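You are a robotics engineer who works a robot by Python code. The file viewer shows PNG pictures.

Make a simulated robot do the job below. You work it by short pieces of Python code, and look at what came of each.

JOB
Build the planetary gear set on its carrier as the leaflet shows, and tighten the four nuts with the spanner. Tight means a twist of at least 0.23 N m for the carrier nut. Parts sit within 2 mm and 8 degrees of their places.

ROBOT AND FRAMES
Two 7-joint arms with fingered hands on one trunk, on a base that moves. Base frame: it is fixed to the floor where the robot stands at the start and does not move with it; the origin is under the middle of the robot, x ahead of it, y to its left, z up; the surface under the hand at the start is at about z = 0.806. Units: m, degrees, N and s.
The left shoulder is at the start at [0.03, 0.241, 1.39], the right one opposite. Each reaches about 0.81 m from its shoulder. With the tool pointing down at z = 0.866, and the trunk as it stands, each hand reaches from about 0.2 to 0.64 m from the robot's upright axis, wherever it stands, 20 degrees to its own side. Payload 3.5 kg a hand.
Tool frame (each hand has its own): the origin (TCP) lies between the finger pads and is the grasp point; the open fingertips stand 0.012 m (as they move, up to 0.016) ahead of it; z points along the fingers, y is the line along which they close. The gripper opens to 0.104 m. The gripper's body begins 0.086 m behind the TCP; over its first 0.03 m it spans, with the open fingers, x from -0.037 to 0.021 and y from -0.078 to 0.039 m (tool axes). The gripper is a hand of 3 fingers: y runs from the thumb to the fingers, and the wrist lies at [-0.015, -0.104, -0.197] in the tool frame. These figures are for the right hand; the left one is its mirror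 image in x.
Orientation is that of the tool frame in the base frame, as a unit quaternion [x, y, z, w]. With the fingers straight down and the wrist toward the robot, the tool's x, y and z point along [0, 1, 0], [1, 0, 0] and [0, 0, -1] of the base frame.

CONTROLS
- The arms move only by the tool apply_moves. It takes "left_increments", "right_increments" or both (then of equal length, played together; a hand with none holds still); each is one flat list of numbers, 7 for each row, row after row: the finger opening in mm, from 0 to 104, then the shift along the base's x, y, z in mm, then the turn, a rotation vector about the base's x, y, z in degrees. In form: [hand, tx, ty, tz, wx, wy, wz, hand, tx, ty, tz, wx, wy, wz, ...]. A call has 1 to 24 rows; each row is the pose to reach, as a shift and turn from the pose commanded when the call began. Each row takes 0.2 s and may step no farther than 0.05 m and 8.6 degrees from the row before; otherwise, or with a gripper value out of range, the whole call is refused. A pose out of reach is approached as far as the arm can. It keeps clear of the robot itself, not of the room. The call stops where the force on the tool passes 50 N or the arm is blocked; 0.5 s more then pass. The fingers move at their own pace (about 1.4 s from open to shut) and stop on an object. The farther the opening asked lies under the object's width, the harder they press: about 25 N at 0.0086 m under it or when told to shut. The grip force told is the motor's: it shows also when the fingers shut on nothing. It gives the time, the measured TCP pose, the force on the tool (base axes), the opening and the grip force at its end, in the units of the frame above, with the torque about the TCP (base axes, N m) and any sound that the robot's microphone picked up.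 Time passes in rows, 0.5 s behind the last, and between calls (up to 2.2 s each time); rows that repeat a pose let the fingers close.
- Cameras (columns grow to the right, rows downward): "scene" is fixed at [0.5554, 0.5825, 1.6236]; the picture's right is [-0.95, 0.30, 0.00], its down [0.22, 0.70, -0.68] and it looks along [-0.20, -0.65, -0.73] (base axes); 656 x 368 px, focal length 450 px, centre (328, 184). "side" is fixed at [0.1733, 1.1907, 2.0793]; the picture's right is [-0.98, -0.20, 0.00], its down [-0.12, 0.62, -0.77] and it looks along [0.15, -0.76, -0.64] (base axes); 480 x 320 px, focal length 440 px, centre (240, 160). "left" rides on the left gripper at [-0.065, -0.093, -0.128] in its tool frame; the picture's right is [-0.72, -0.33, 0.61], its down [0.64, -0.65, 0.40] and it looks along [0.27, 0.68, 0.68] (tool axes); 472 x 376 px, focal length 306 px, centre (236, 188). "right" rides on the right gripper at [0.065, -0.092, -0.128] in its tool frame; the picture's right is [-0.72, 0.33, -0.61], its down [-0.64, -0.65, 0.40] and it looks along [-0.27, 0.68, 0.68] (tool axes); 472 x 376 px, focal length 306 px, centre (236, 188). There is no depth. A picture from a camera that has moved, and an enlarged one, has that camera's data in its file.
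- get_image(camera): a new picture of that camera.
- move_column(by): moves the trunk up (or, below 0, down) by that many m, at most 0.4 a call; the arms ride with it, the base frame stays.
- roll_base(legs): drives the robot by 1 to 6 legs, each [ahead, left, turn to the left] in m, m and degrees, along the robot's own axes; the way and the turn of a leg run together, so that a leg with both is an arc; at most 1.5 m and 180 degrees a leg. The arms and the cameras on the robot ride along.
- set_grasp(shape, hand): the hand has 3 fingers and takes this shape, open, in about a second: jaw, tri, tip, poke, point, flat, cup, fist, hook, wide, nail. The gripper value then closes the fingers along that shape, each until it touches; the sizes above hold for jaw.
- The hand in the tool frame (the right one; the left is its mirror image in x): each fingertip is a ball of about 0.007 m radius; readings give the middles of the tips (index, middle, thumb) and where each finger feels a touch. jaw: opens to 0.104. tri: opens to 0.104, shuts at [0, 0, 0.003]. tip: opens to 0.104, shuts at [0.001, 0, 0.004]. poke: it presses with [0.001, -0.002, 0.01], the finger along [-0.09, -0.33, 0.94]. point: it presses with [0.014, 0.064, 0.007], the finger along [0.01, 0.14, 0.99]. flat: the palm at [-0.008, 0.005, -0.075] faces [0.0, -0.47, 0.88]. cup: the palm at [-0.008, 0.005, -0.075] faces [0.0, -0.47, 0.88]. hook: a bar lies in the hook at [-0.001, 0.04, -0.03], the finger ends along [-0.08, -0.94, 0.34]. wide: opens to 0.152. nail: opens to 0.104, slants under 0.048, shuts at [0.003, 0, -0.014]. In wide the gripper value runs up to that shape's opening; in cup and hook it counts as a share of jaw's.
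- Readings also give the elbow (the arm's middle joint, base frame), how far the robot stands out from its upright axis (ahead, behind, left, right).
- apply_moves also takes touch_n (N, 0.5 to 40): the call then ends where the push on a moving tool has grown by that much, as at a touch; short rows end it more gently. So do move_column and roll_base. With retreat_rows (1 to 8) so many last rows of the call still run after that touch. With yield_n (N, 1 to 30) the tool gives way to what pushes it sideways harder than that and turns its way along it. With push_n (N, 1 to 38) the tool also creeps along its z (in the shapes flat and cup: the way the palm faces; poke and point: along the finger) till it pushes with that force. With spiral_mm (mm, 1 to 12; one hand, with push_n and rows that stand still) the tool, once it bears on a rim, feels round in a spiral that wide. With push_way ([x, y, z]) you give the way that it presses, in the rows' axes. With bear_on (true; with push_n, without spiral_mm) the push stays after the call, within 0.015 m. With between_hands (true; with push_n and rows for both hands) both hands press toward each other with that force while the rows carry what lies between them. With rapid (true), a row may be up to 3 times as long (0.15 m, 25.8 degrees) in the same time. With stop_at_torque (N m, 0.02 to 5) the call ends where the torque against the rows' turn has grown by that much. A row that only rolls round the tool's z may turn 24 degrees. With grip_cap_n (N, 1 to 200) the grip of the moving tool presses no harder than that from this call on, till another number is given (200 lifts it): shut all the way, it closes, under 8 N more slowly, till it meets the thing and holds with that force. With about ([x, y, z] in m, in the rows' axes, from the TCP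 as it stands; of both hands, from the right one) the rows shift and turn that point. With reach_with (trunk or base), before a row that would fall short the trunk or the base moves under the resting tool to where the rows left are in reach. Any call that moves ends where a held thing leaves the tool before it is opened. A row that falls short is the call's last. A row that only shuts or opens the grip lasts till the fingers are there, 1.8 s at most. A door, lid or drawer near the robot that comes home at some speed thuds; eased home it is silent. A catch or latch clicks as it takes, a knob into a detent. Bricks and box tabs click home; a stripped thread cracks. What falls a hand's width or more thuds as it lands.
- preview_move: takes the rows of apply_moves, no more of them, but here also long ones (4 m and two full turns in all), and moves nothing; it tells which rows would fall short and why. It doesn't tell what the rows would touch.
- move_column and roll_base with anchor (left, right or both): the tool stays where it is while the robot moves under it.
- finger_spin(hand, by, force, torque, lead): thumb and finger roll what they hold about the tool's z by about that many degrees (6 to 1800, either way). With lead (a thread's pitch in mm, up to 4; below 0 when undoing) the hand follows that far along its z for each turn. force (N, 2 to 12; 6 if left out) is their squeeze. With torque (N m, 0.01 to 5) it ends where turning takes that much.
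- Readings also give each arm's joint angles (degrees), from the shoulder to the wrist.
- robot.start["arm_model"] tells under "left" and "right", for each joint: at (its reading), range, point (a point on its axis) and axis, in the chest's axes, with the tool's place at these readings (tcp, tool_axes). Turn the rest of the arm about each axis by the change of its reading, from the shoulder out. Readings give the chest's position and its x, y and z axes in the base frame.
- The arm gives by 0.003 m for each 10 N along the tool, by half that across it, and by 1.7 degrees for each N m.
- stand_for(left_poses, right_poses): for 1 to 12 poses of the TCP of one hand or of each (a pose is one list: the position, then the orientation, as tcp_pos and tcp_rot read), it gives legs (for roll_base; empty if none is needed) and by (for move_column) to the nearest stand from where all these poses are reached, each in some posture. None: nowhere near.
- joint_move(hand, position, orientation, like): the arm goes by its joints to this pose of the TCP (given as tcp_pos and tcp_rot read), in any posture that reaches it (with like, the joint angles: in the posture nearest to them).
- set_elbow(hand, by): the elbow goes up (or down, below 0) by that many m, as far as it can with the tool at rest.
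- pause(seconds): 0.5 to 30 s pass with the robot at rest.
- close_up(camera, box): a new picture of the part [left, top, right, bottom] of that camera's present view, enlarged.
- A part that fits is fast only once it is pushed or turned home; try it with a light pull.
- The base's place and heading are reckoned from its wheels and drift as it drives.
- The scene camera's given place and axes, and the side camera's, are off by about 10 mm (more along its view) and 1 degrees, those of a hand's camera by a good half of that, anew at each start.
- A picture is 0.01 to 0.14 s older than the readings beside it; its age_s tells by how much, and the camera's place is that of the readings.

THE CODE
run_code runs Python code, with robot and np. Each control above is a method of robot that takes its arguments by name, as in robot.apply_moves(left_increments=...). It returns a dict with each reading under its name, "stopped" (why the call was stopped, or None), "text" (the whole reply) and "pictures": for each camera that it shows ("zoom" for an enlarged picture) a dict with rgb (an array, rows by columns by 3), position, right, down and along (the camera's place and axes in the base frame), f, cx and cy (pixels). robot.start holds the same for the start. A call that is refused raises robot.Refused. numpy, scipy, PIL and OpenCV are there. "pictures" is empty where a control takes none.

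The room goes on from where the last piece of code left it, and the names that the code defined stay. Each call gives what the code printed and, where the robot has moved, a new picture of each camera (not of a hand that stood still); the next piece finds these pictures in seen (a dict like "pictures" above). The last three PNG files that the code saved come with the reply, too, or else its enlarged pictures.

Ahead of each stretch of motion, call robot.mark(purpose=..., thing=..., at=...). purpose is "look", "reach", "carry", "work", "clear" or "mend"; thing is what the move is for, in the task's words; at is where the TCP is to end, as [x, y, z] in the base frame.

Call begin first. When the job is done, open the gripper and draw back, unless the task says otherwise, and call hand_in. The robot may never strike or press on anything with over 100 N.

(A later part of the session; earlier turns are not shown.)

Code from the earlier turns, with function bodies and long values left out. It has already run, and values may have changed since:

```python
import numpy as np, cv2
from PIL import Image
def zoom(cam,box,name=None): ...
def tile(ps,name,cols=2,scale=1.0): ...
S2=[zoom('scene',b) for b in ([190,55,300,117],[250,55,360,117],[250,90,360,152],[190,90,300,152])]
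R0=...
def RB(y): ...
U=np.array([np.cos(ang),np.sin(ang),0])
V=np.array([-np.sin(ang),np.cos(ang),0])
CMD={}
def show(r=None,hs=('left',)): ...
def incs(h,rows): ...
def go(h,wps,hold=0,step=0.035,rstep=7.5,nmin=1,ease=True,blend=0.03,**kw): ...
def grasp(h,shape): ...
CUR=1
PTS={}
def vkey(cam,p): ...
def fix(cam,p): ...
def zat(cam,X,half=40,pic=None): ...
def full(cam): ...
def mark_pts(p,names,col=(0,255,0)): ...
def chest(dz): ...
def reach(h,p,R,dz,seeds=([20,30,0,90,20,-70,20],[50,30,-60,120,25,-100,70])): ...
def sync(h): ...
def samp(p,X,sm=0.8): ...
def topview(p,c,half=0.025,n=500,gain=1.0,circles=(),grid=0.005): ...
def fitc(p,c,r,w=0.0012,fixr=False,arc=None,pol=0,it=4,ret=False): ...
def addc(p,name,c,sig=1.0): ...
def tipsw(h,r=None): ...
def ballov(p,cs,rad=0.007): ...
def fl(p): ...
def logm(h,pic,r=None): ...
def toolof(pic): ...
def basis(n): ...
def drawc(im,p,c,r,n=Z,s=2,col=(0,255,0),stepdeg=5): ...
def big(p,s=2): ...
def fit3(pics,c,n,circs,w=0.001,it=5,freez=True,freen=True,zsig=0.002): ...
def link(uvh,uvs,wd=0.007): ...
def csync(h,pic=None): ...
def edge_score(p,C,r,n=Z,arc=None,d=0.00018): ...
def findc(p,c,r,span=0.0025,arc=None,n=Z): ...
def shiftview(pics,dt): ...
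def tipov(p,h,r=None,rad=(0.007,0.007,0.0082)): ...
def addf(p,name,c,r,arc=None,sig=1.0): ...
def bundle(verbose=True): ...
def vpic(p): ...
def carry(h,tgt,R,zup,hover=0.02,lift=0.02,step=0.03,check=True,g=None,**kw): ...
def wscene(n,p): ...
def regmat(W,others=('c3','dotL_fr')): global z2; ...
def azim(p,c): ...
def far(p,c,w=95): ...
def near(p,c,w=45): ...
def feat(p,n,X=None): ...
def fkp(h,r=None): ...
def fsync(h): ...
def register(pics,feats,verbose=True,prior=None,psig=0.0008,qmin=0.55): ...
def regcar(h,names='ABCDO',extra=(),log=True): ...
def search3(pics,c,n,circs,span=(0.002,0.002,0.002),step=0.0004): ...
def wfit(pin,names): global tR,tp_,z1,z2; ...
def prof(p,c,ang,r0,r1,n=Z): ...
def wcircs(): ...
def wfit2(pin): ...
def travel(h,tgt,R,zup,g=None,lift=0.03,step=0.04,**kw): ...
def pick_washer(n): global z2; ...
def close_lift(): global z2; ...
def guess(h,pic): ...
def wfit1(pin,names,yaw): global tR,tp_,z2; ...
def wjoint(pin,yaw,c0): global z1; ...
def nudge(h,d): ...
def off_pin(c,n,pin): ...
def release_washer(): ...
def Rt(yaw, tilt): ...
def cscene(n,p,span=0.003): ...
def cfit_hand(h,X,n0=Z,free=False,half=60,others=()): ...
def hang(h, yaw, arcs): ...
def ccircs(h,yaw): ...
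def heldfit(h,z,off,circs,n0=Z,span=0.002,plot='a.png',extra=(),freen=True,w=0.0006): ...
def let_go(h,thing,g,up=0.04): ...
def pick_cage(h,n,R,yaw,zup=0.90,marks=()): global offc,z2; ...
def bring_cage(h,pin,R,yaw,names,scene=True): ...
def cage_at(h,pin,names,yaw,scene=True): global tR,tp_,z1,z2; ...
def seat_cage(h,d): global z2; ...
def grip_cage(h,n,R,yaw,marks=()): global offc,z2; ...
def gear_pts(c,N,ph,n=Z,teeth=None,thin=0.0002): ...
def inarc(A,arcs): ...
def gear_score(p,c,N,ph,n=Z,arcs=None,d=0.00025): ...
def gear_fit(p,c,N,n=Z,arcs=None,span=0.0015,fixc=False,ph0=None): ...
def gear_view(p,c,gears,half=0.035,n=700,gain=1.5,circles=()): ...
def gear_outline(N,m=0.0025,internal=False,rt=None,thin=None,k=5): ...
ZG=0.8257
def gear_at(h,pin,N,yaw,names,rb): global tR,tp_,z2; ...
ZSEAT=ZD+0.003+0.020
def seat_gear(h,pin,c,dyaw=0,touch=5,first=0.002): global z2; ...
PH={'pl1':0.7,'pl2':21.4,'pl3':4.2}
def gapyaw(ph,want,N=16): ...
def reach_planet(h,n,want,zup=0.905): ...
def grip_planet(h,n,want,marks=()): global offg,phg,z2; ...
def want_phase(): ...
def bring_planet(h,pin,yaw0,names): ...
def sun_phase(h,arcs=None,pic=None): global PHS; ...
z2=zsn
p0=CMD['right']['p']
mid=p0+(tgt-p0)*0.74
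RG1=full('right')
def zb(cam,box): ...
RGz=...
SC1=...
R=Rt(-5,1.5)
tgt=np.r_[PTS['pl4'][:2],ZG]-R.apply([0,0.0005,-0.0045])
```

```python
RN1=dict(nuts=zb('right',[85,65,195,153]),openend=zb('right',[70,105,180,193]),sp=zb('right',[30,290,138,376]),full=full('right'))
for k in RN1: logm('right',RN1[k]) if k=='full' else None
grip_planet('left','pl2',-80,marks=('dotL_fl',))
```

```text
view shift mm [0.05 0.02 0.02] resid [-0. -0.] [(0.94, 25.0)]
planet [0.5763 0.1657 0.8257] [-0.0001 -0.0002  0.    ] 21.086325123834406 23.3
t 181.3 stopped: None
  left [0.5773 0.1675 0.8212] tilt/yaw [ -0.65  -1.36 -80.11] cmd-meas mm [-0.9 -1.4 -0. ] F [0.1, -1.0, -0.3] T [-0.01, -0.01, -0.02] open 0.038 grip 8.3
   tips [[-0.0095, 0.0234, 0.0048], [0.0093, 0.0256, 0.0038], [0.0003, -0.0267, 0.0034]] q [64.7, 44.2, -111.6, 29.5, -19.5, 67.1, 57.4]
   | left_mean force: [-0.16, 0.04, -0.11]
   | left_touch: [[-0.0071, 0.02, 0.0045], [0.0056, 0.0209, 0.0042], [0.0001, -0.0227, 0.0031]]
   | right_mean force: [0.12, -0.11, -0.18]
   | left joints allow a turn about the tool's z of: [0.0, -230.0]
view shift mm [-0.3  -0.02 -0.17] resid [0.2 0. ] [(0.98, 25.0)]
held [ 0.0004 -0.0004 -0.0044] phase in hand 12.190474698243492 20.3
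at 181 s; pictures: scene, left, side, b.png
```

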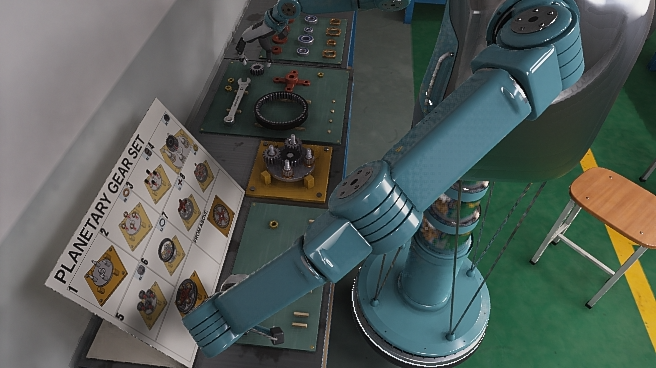

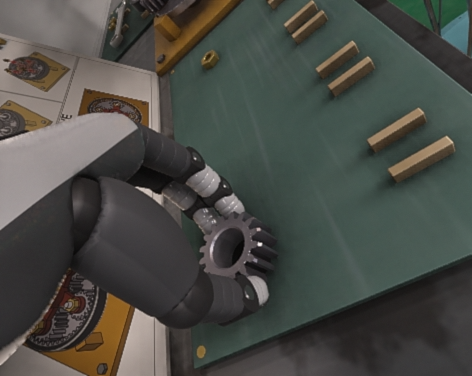

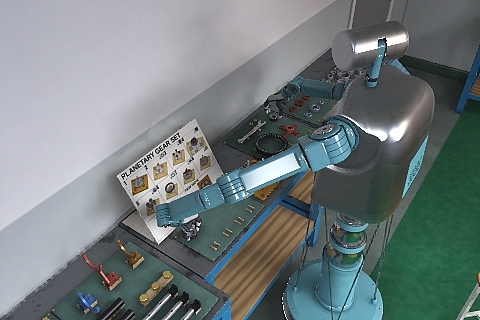

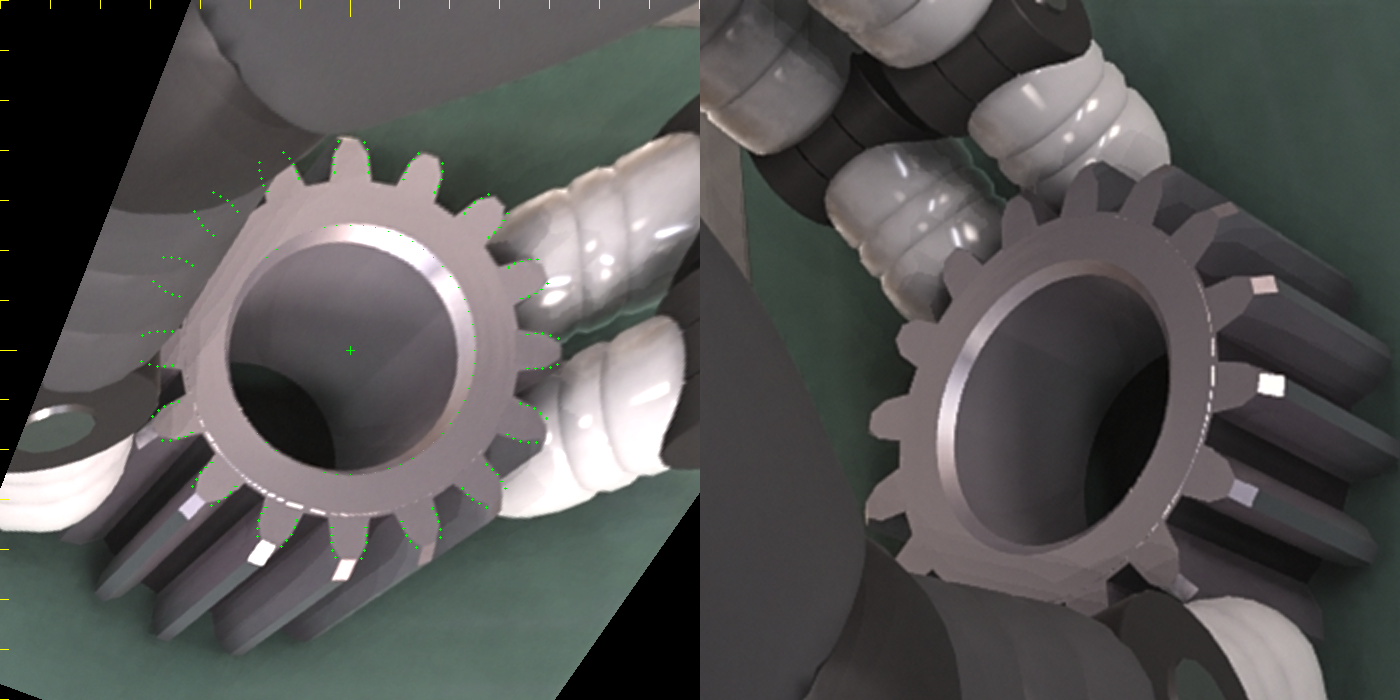

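```python
c,ph=bring_planet('left','C',-90,['B','D','O','dotR_nl'])
```

```text
place yaw -92.33100172146305
t 185.0 stopped: None
  left [ 0.3498 -0.1731  0.88  ] tilt/yaw [ -0.82  -1.24 -92.22] cmd-meas mm [ 0.6 -0.7 -0.3] F [1.5, 0.3, -2.4] T [0.01, -0.01, 0.02] open 0.0351 grip 12.1
   tips [[-0.0096, 0.0236, 0.0038], [0.0095, 0.0233, 0.0031], [0.0003, -0.0267, 0.0034]] q [92.9, 18.1, -135.6, 94.0, -42.4, 10.9, 117.1]
   | left_touch: [[-0.0075, 0.0211, 0.0039], [0.0055, 0.0218, 0.0033], [0.0003, -0.0214, 0.0025]]
   | left joints allow a turn about the tool's z of: [290.0, -10.0]
  skip [ 0.374 -0.233  0.882] 0.41 0.9
  skip [ 0.392 -0.192  0.857] 0.4 2.7
view shift mm [ 0.16 -0.11 -0.36] resid [ 0.  -0.8 -0.1  2. ] [(0.94, 23.1), (0.84, 19.0)]
true tcp [ 0.3504 -0.1728  0.8793] cmd-true mm [ 0.04 -0.96  0.33] fk-true [0.5 0.7 1.8]
gear [ 0.3503 -0.1723  0.8838] phase 7.97 18.3 bore [ 0.3503 -0.1725  0.8838] 0.01251 0.76 tool [-0.0004 -0.0004 -0.0044] off pin u,v -1.21 0.87
at 185 s; pictures: scene, left, side, a.png
```

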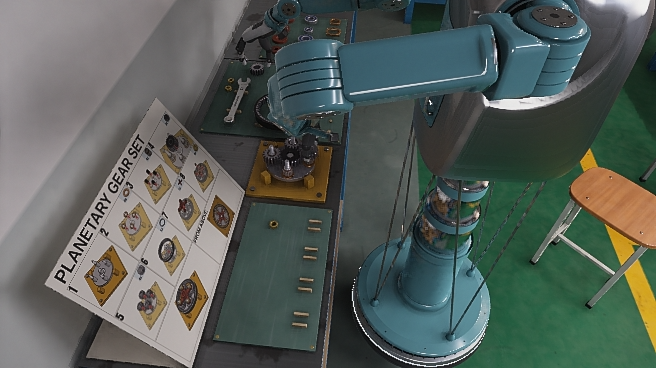

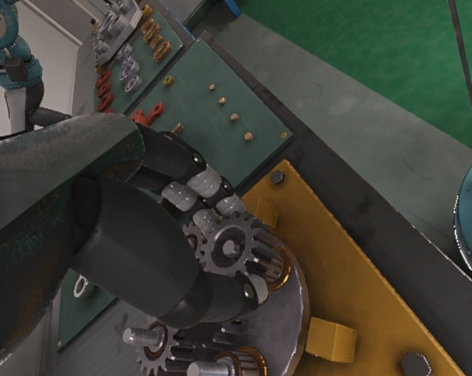

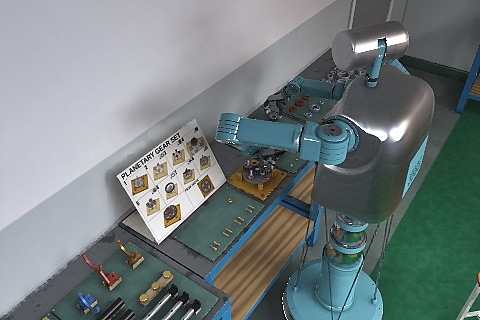

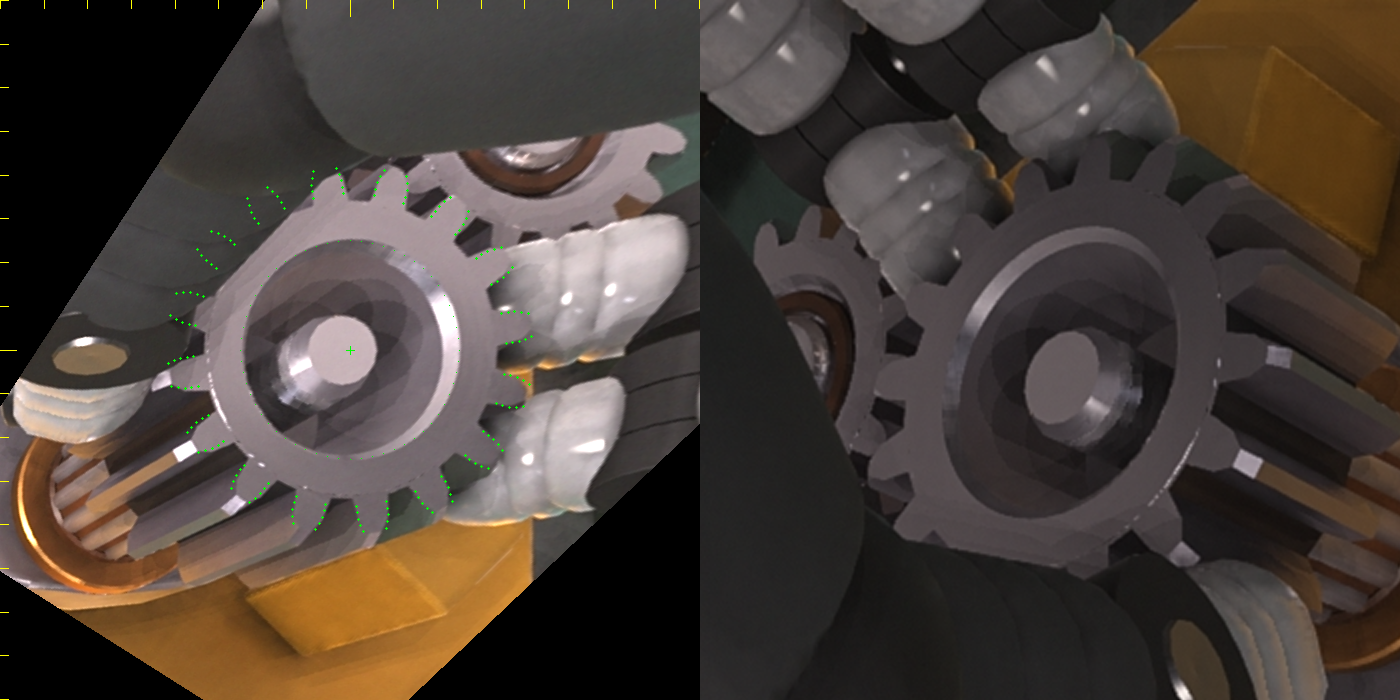

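```python
c,ph=gear_at('left','C',16,-92.3,['C','B','dotR_nl'],0.0125)
dy=(want_phase()-ph+11.25)%22.5-11.25;print('dy',dy)
robot.mark(purpose="carry",thing="planet gear",at=fl(np.r_[PTS['C'][:2],ZSEAT-0.005]))
ok=seat_gear('left','C',c,dyaw=dy,first=0.003);print(ok)
```

```text
view shift mm [ 0.27 -0.16 -0.38] resid [-0.2  0.   0.4 -0.8  0.3  2.1] [(0.87, 23.1), (0.93, 23.1), (0.78, 18.7)]
true tcp [ 0.3505 -0.1729  0.8793] cmd-true mm [-0.07 -0.91  0.34] fk-true [0.4 0.7 1.8]
gear [ 0.3504 -0.1723  0.8838] phase 7.93 18.2 bore [ 0.3504 -0.1725  0.8838] 0.01251 0.78 tool [-0.0004 -0.0004 -0.0044] off pin u,v -1.07 0.88
dy 1.928459130297263
t 186.8 stopped: None
  left [ 0.3518 -0.1736  0.8555] tilt/yaw [ -0.86  -1.34 -90.46] cmd-meas mm [-0.7 -0.5 -1.2] F [0.5, 0.7, -0.6] T [0.0, 0.01, 0.02] open 0.0348 grip 12.0
   tips [[-0.0091, 0.0234, 0.003], [0.0087, 0.0243, 0.0043], [0.0003, -0.0267, 0.0034]] q [88.7, 17.2, -135.4, 90.3, -42.3, 9.5, 116.0]
   | left_touch: [[-0.0071, 0.0212, 0.0039], [0.0058, 0.0209, 0.0039], [0.0003, -0.022, 0.0025]]
   | left joints allow a turn about the tool's z of: [290.0, -10.0]
seat z 0.854273469304185 now 0.8555
True
at 187 s; pictures: scene, left, side, a.png, c.png
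```

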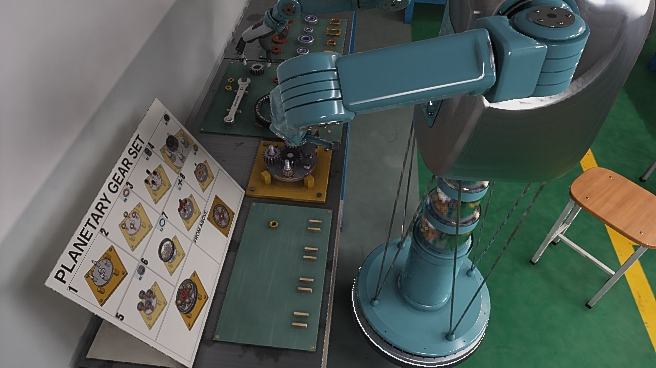

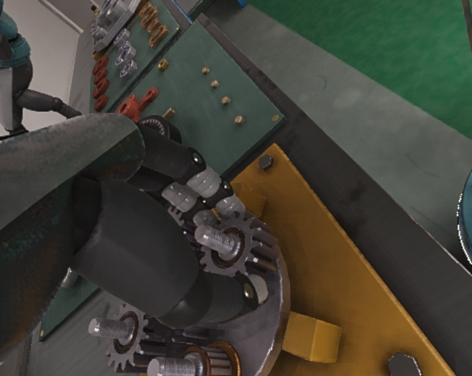

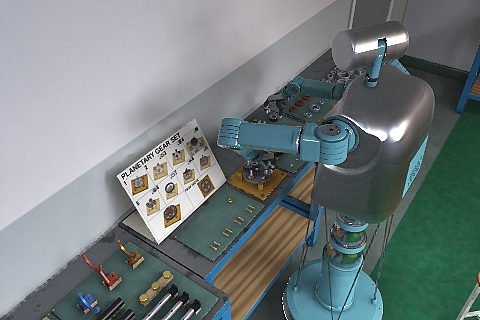

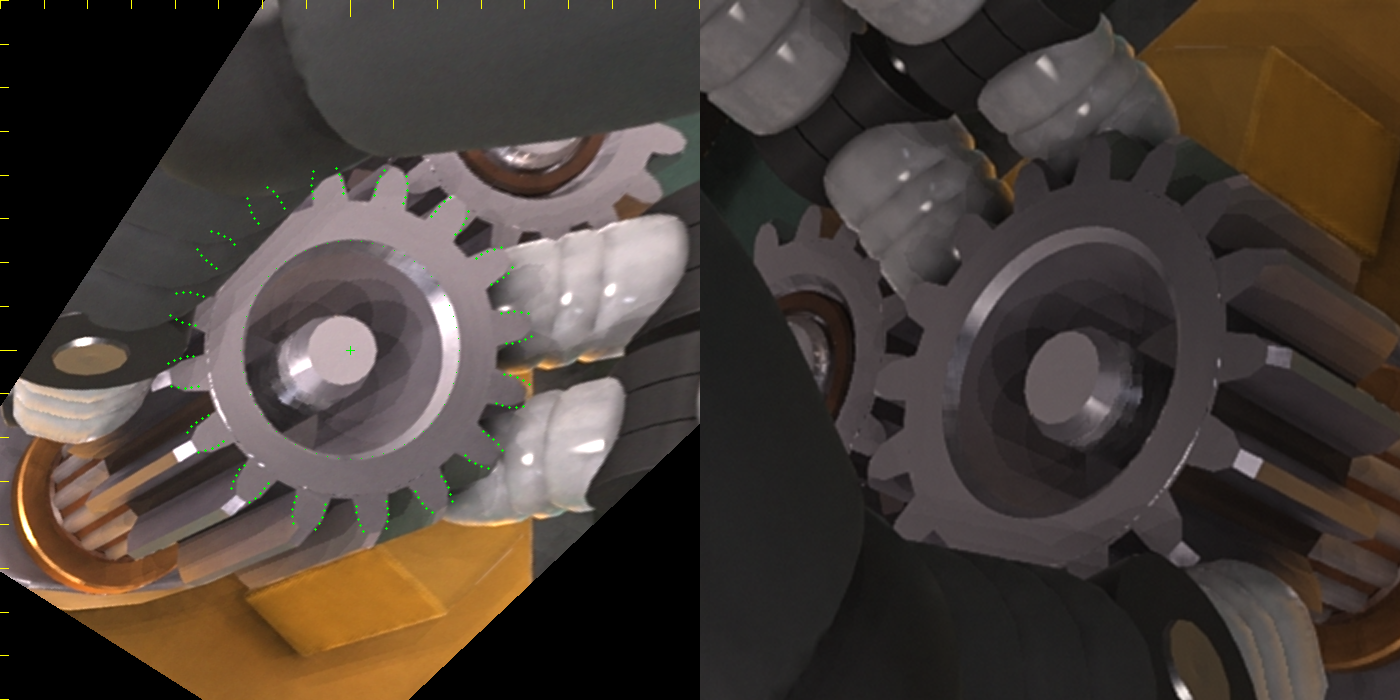

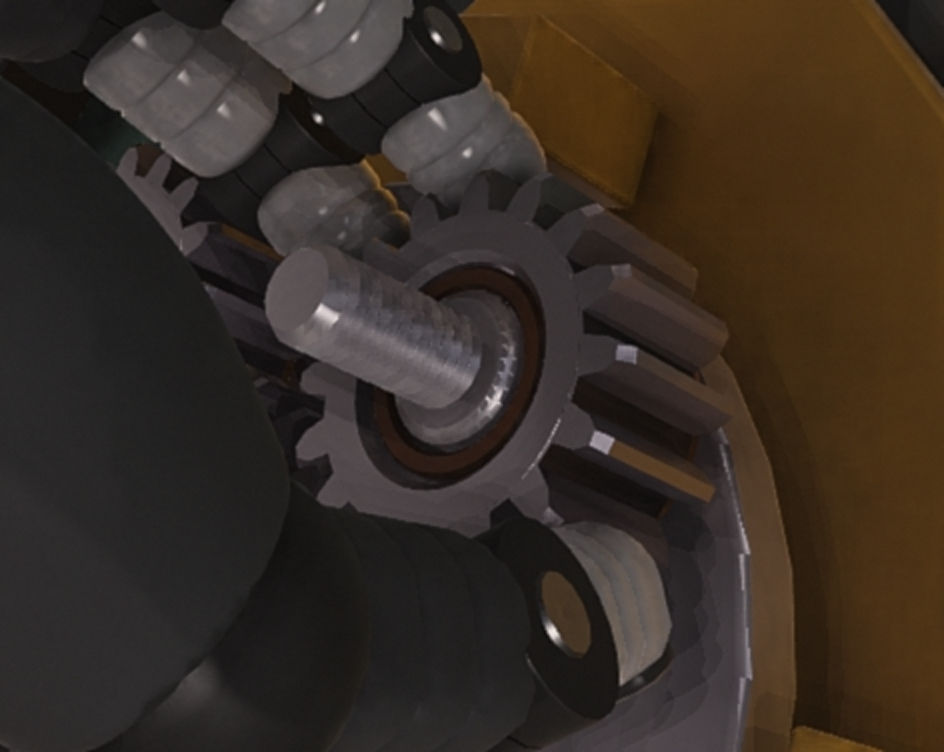

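```python
X=np.array([0.37,-0.41,0.834])
ims=[topview(SC1['ring'],X,0.1,700,2.5,circles=[(X,0.075)],grid=0.01),topview(RG1,X,0.1,700,2.5,circles=[(X,0.075)],grid=0.01),topview(R0[2],X,0.1,700,2.5,circles=[(X,0.075)],grid=0.01),topview(S2[2],X,0.1,700,2.5,circles=[(X,0.075)],grid=0.01)]
tile(ims,'a.png')
```

```text
at 187 s; pictures: a.png
```

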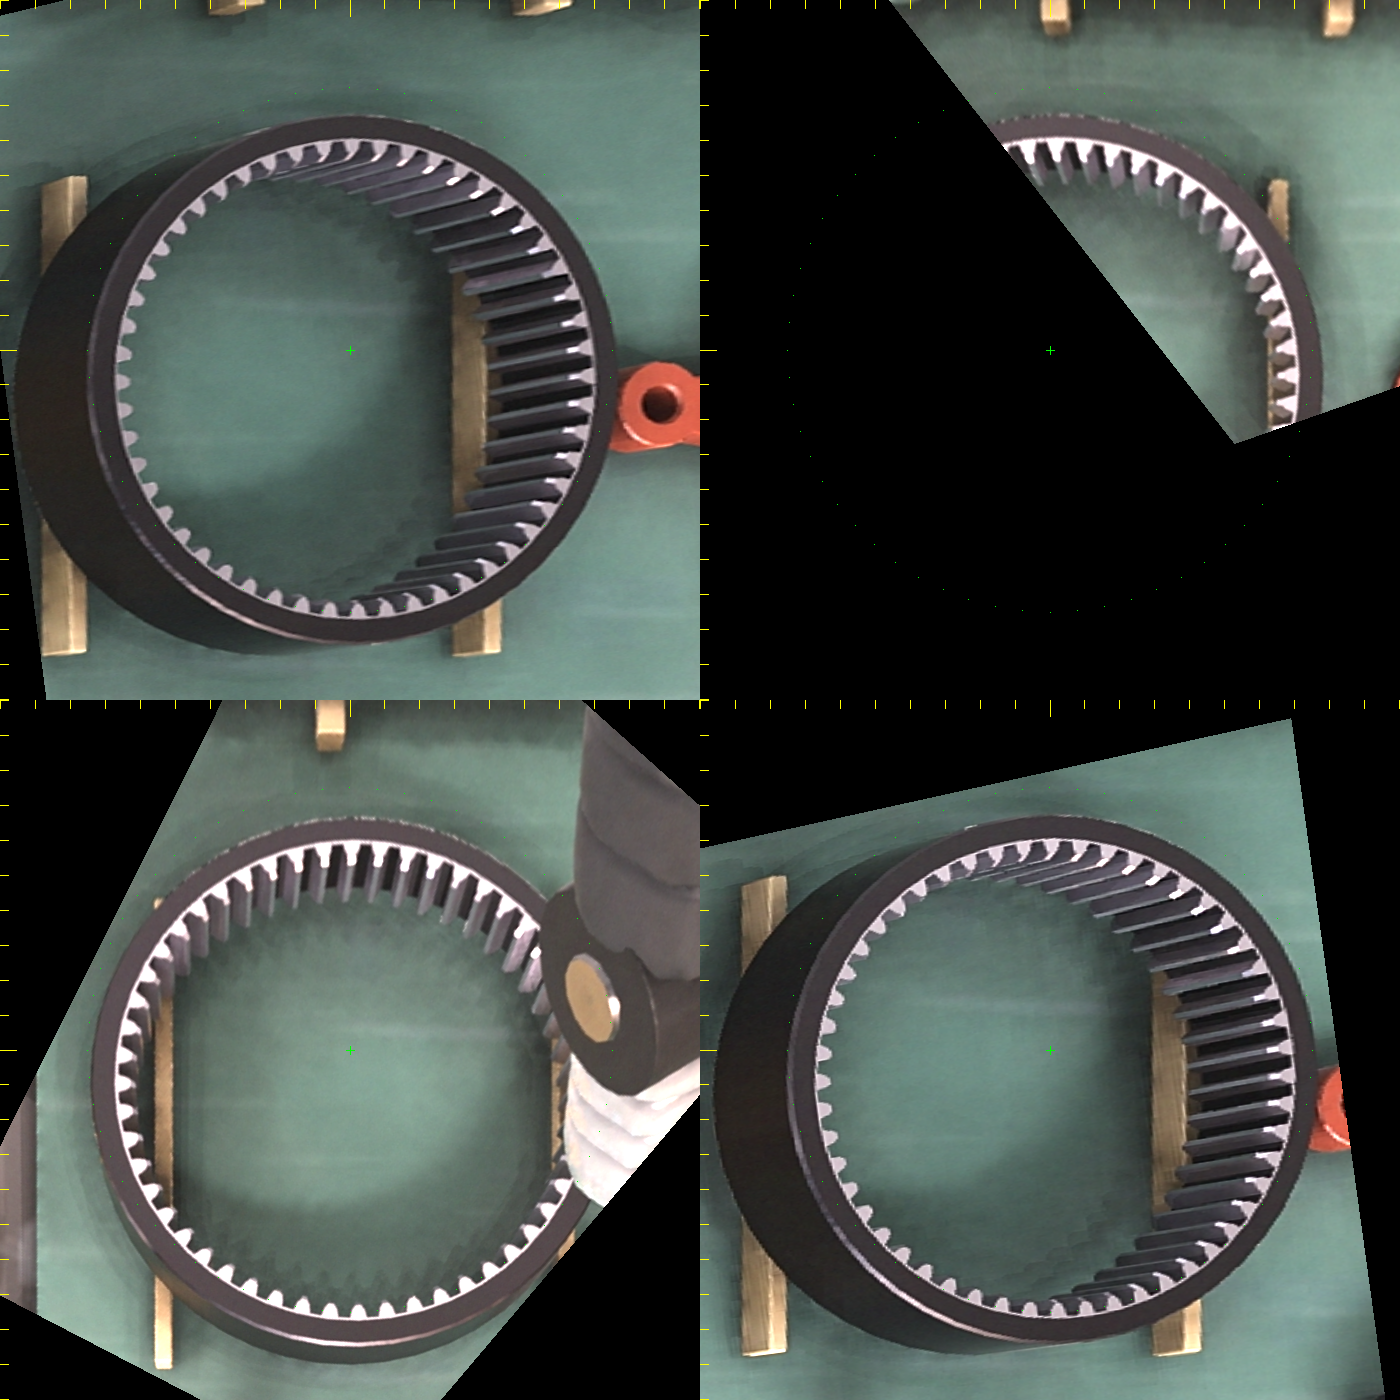

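```python
X=np.array([0.37,-0.41,0.834])-0.008*U-0.0015*V
for nm,p in(('scene',SC1['ring']),('R0',R0[2]),('S2',S2[2])):
    arc=[(-60,230)] if nm=='R0' else [(0,360)]
    c1,r1,q=fitc(p,X,0.0686,w=0.002,arc=arc,pol=-1,it=6);print(nm,c1,r1,q,fix(p['cam'],p)['position'])
    for a in(0,45,90,135,180,225,270,315): print('   ',a,[x for x in prof(p,c1,a,0.070,0.080) ][:6])
```

```text
scene [ 0.3618 -0.4081  0.834 ] 0.06878665242545641 0.56 [0.5709 0.5802 1.6128]
    0 [(74.96, 2.6), (75.8, 0.8), (75.92, 0.8)]
    45 [(75.04, 1.0), (75.2, 1.0), (76.44, 2.1)]
    90 [(75.04, 0.9), (75.16, 0.9), (76.84, 1.7), (76.96, 1.7), (77.12, 1.7)]
    135 [(75.12, 2.6), (76.64, 3.1), (76.72, 3.1)]
    180 [(75.16, 2.0), (75.56, 1.5), (75.8, 1.2), (76.04, 0.7), (76.24, 0.8), (76.44, 0.8)]
    225 [(75.0, 3.1)]
    270 [(74.48, 0.2), (74.68, 0.2), (75.16, 0.3), (75.84, 0.6), (75.92, 0.6), (76.36, 0.5)]
    315 [(74.84, 2.4)]
R0 [ 0.3615 -0.4079  0.834 ] 0.06878458984215342 0.69 [ 0.2053 -0.2916  1.2136]
    0 [(74.48, 1.6), (75.52, 1.0)]
    45 [(75.12, 1.2), (75.32, 1.0), (75.72, 0.5), (76.56, 0.9), (77.16, 0.4), (77.24, 0.4)]
    90 [(74.92, 1.0), (75.76, 2.1)]
    135 [(75.0, 0.5), (75.12, 0.5), (75.84, 0.4), (76.04, 0.6), (79.08, 0.3), (79.28, 0.4)]
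    180 [(74.92, 7.7), (76.24, 8.4)]
    225 [(74.84, 0.9), (75.08, 1.2), (75.88, 2.4)]
    270 [(72.12, 0.2), (72.36, 0.2), (73.0, 0.2), (73.92, 0.5), (74.32, 0.6), (74.6, 0.5)]
    315 [(74.68, 1.2), (75.44, 0.4), (75.72, 0.3)]
S2 [ 0.3619 -0.4081  0.834 ] 0.06879541780915059 0.52 [0.5709 0.5802 1.6128]
    0 [(74.92, 2.2), (75.08, 2.4)]
    45 [(75.12, 0.6), (76.4, 1.9)]
    90 [(74.72, 1.1), (74.92, 1.3), (76.84, 2.4)]
    135 [(75.0, 4.5), (76.76, 6.3)]
    180 [(75.04, 2.0), (75.4, 1.0), (75.72, 1.5), (76.0, 1.7), (76.24, 1.2), (76.4, 0.8)]
    225 [(74.92, 3.8), (75.12, 3.7)]
    270 [(75.28, 0.9), (75.8, 0.8), (76.72, 0.3), (76.88, 0.4), (77.0, 0.4), (77.28, 0.4)]
    315 [(74.84, 3.1), (75.04, 3.2)]
at 187 s; pictures: none, as the robot has not moved
```

```python
PTS['ring']=np.array([0.3617,-0.4080,0.834])
let_go('left','planet gear',54)
w=np.r_[(PTS['n1']+0.045*V)[:2],0.905];robot.mark(purpose="clear",thing="planet gear",at=fl(w))
p0=CMD['left']['p'];go('left',[(np.r_[p0[:2],0.908],None,None),(w,Rt(-80,0),54)],step=0.04,blend=0.015);show(hs=('left',))
LW=full('left');logm('left',LW)
grip_planet('right','pl4',-5,marks=())
```

```text
t 190.5 stopped: None
  left [0.4918 0.0064 0.907 ] tilt/yaw [  0.12  -0.4  -79.77] cmd-meas mm [ 0.6  1.2 -2. ] F [-0.2, -0.6, -0.6] T [0.01, 0.01, -0.01] open 0.0536 grip 0.1
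   tips [[-0.0084, 0.0343, 0.0038], [0.0088, 0.0341, 0.004], [0.0004, -0.0351, 0.0032]] q [92.1, 51.7, -127.7, 89.6, -40.8, 31.1, 99.2]
   | left joints allow a turn about the tool's z of: [320.0, -20.0]
view shift mm [0. 0. 0.] resid [] []
planet [ 0.3823 -0.635   0.8257] [-0.0001  0.0001  0.    ] 16.571015539747197 23.0
t 193.1 stopped: None
  right [ 0.3817 -0.6365  0.8225] tilt/yaw [-0.48 -1.21  5.26] cmd-meas mm [ 0.2  1.6 -1.3] F [-0.3, -0.3, 0.7] T [-0.03, -0.01, 0.02] open 0.0357 grip 12.1
   tips [[0.0082, 0.0245, 0.0044], [-0.0095, 0.0237, 0.004], [-0.0008, -0.0277, 0.0025]] q [41.9, 30.1, -30.0, 44.7, 50.6, -38.0, -13.3]
   | left_mean force: [0.1, 0.08, 0.1]
   | right_mean force: [0.09, -0.17, 0.17]
   | right_touch: [[0.0053, 0.0196, 0.004], [-0.0072, 0.0193, 0.0042], [-0.0002, -0.023, 0.0031]]
   | right joints allow a turn about the tool's z of: [70.0, 0.0]
view shift mm [0. 0. 0.] resid [] []
held [ 0.0005 -0.0012 -0.0039] phase in hand 12.744070294529777 20.7
at 193 s; pictures: scene, right, left, side, b.png
```

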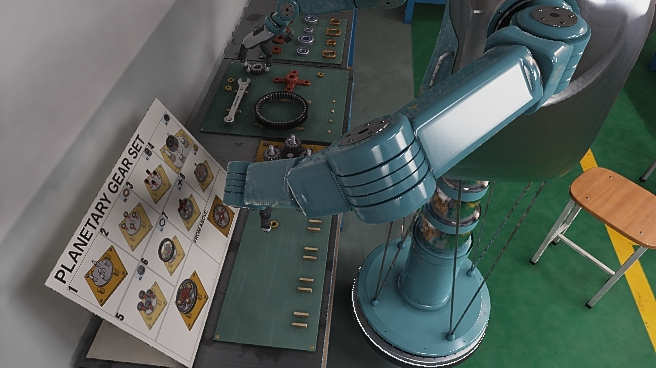

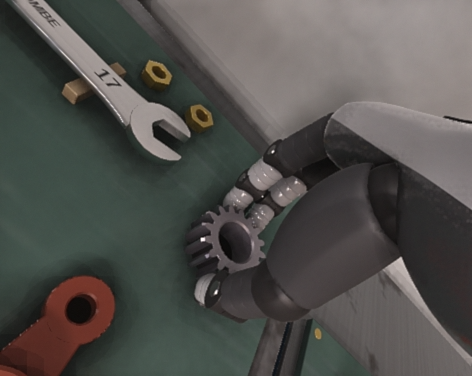

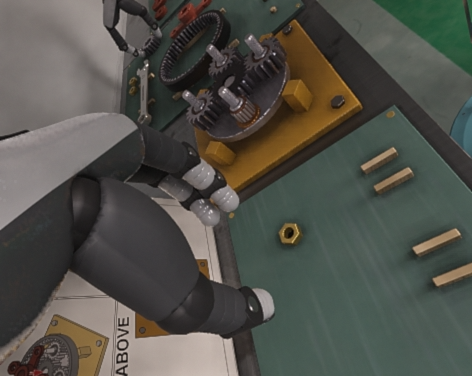

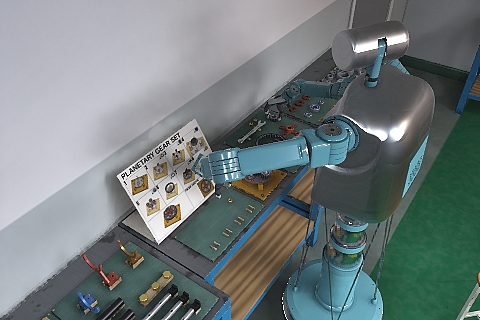

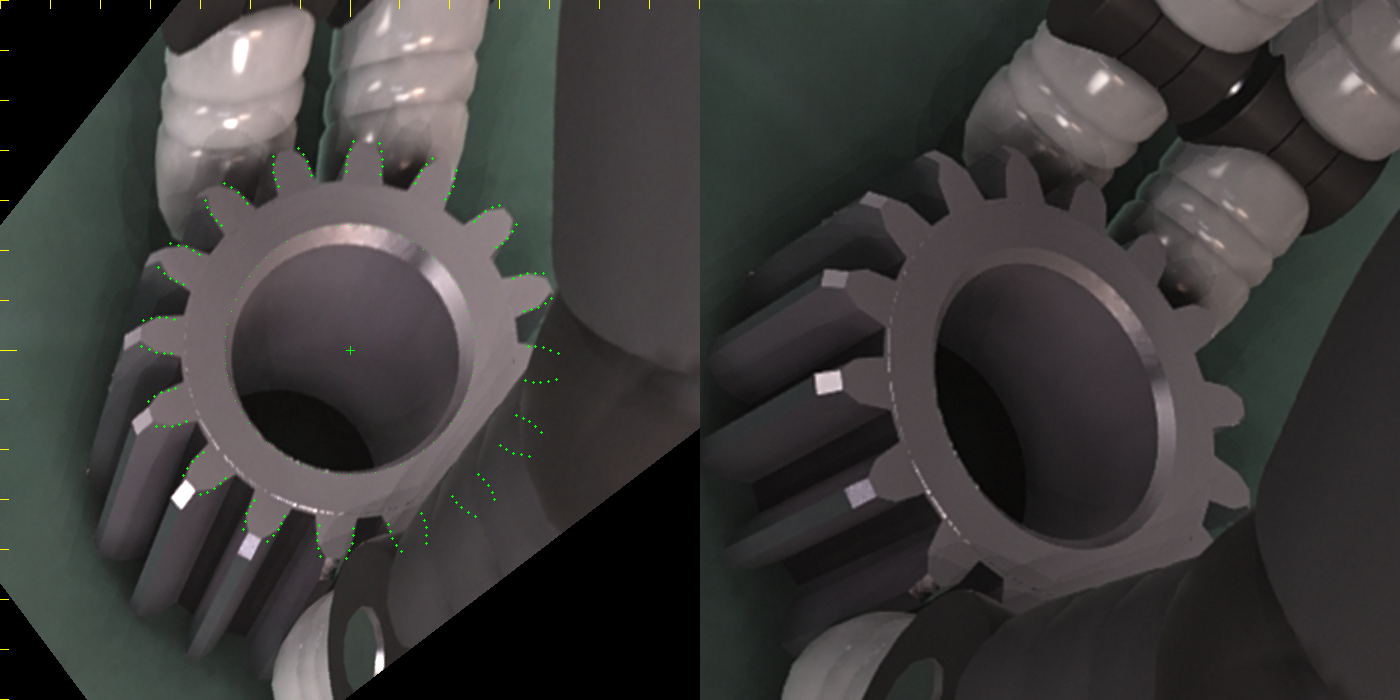

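```python
c,ph=bring_planet('right','A',0,['A','B','dotL_fr'])
zl=zat('left',np.r_[PTS['O'][:2],ZSEAT],70);Image.fromarray(big(zl)).save('c.png')
```

```text
place yaw -2.884597317749339
t 197.1 stopped: None
  right [ 0.4105 -0.1519  0.8794] tilt/yaw [-0.62 -1.53 -2.75] cmd-meas mm [0.8 0.2 0.8] F [-0.7, -0.6, -1.9] T [0.0, -0.02, 0.01] open 0.0329 grip 11.9
   tips [[0.0094, 0.0233, 0.0035], [-0.0094, 0.0219, 0.0037], [0.0, -0.0268, 0.0022]] q [34.4, -3.0, -66.4, 86.0, -9.0, -87.1, 69.0]
   | right_touch: [[0.0061, 0.0213, 0.0042], [-0.0059, 0.0194, 0.0041], [-0.0012, -0.0232, 0.0022]]
   | right joints allow a turn about the tool's z of: [20.0, -140.0]
  skip [ 0.433 -0.21   0.882] 0.43 0.9
view shift mm [ 0.38 -0.37  0.12] resid [ 0.1 -0.1 -0.4  0.5] [(0.8, 21.8), (0.99, 25.0)]
true tcp [ 0.4113 -0.1523  0.8805] cmd-true mm [-0.04  0.6  -0.23] fk-true [-0.1  1.3  0.4]
gear [ 0.411  -0.1524  0.8843] phase 8.07 16.6 bore [ 0.411  -0.1524  0.8843] 0.01252 0.82 tool [-0.0003 -0.0001 -0.0039] off pin u,v 1.31 -1.42
at 197 s; pictures: scene, right, side, a.png, c.png
```

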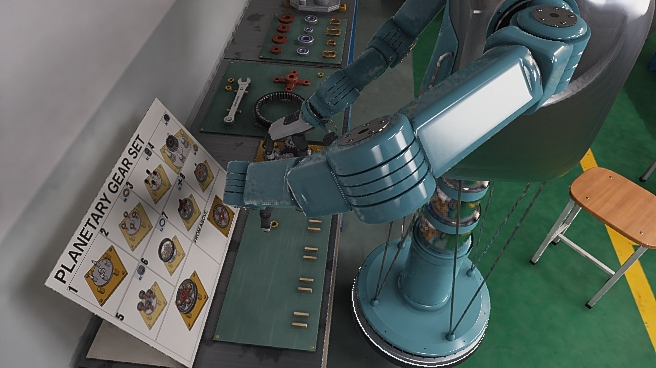

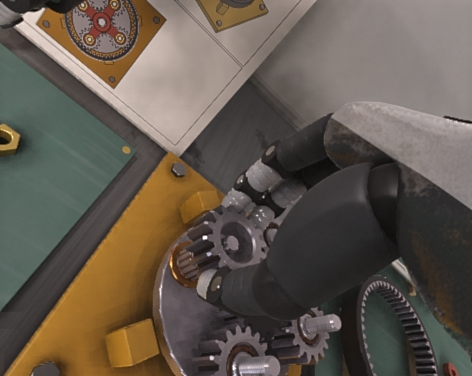

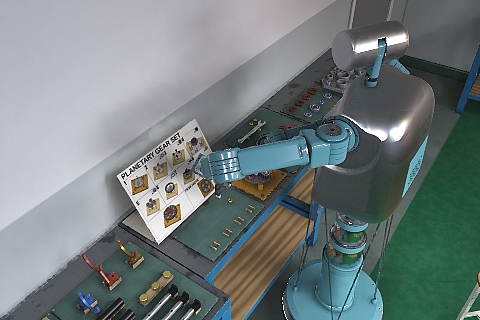

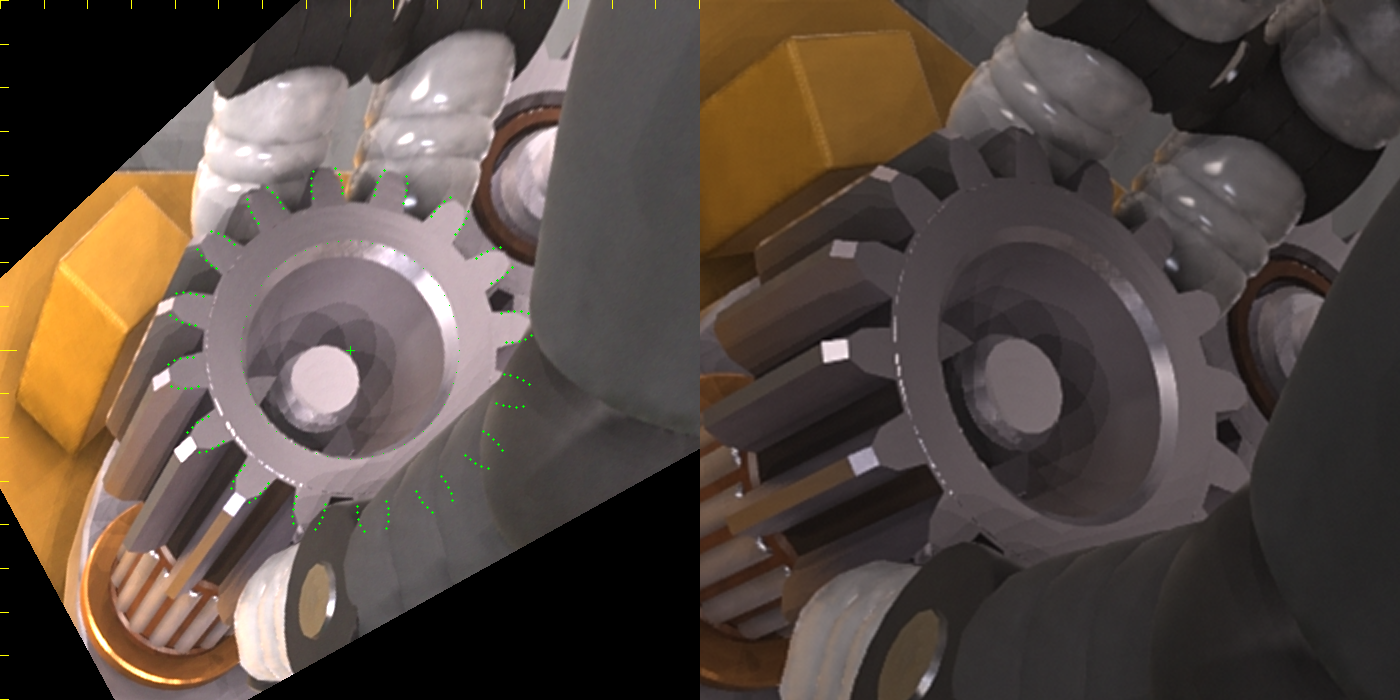

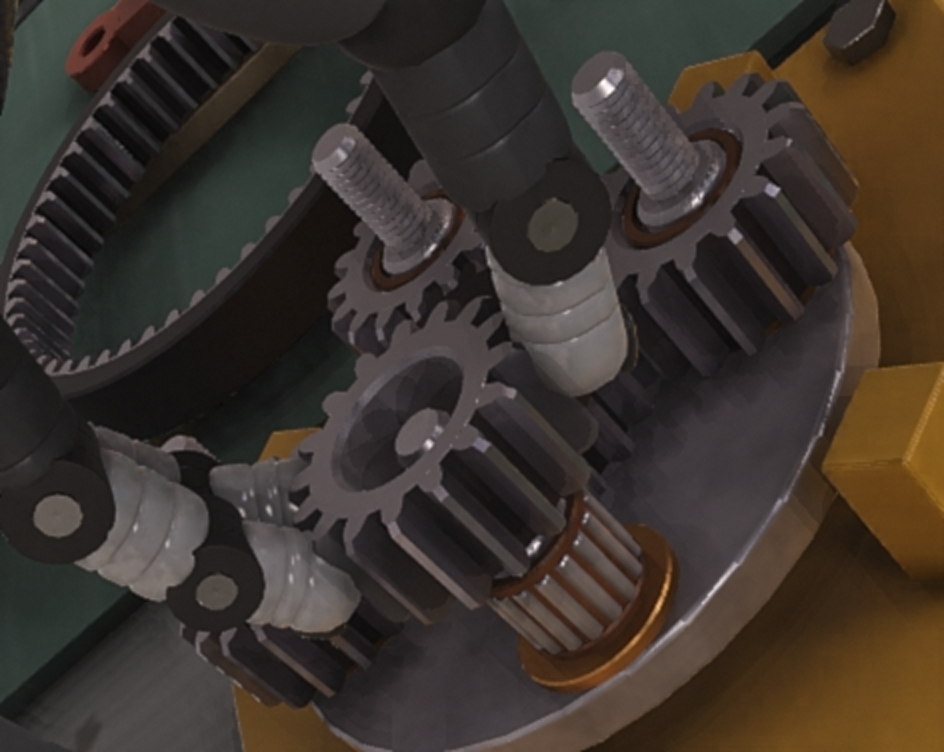

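```python
okp=True
for n in 'CD':
    X=np.r_[PTS[n][:2],ZSEAT];zz=zat('right',X,60);zz['position']=z2['position'].copy();cc,pp_,s=gear_fit(zz,X,16,span=0.001);print(n,((cc-X)*1e3).round(1),pp_,s)
    if abs(pp_-9.9)>2.5: okp=False
dy=(want_phase()-ph+11.25)%22.5-11.25;print('dy',dy)
if okp:
    robot.mark(purpose="carry",thing="planet gear",at=fl(np.r_[PTS['A'][:2],ZSEAT-0.005]))
    ok=seat_gear('right','A',c,dyaw=dy,first=0.003);print(ok)
```

```text
C [0.6 0.3 0. ] 10.868744179210928 18.8
D [-0.   0.5  0. ] 8.981979638500707 13.4
dy 1.7913360787787127
t 198.7 stopped: None
  right [ 0.4106 -0.1512  0.8555] tilt/yaw [-0.45 -1.4  -1.  ] cmd-meas mm [ 0.1  0.8 -0.7] F [-0.2, -1.0, -0.6] T [-0.01, 0.02, 0.04] open 0.0329 grip 11.5
   tips [[0.0094, 0.0233, 0.0035], [-0.0094, 0.0219, 0.0037], [0.0, -0.0268, 0.0022]] q [36.1, -1.8, -70.9, 82.2, -6.5, -82.5, 72.6]
   | right_touch: [[0.006, 0.0212, 0.0041], [-0.0067, 0.0203, 0.0041], [0.0005, -0.0227, 0.0031]]
   | right joints allow a turn about the tool's z of: [20.0, -130.0]
seat z 0.8548304679200361 now 0.8555
True
at 199 s; pictures: scene, right, side, c.png
```

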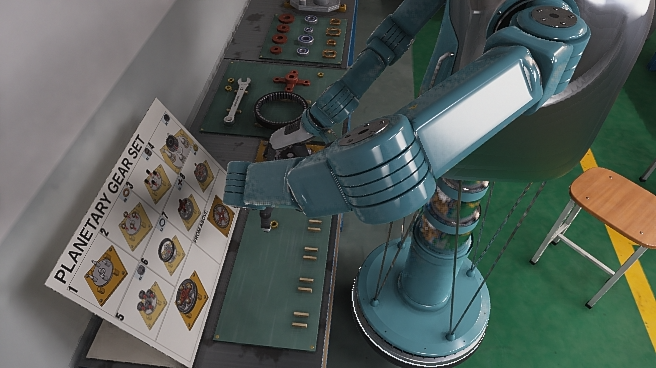

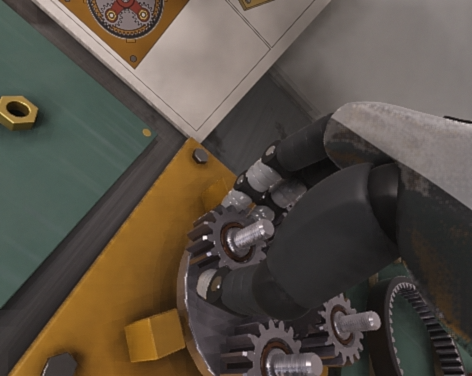

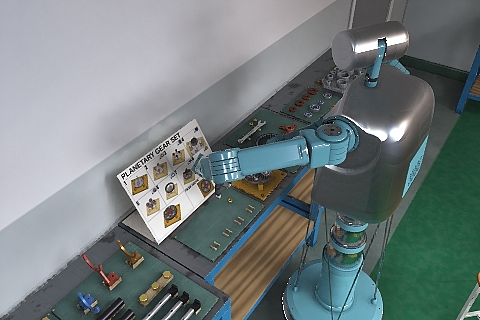

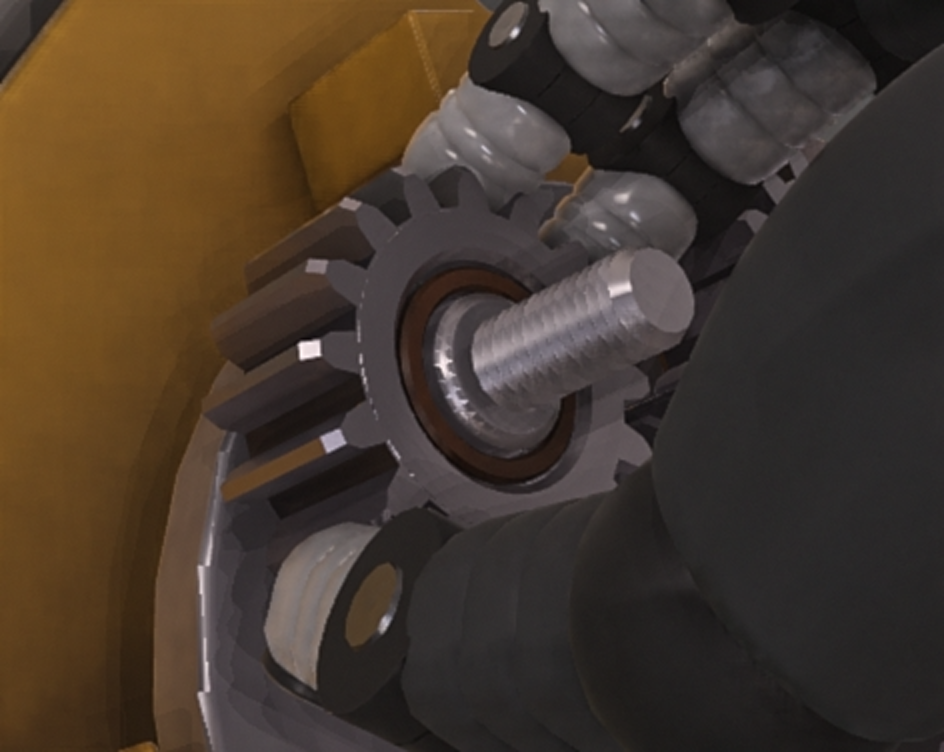

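```python
let_go('right','planet gear',54)
tgt=PTS['ring']+[0,0,-0.018];robot.mark(purpose="reach",thing="ring gear",at=fl(tgt))
p0=CMD['right']['p'];R=Rt(0,0)
go('right',[(np.r_[p0[:2],0.91],None,None),(np.r_[(p0+(tgt-p0)*0.25)[:2],0.912],R,70),(np.r_[(p0+(tgt-p0)*0.75)[:2],0.905],R,104),(np.r_[tgt[:2],0.865],R,104)],step=0.04,blend=0.025)
grasp('right','wide');show(hs=('right',))
RW=full('right');logm('right',RW);Image.fromarray(big(RW)).save('a.png')
```

```text
t 203.2 stopped: None
  right [ 0.361  -0.4089  0.8655] tilt/yaw [ 0.25  0.03 -0.18] cmd-meas mm [ 0.7  0.9 -0.5] F [0.2, 0.4, 0.4] T [0.02, -0.01, 0.0] open 0.1512 grip 0.1
   tips [[0.0059, 0.0818, -0.0138], [-0.0114, 0.0822, -0.0126], [0.0012, -0.0829, -0.0151]] q [33.5, 36.3, -54.9, 100.2, 15.0, -66.2, 55.6]
at 203 s; pictures: scene, right, side, a.png
```

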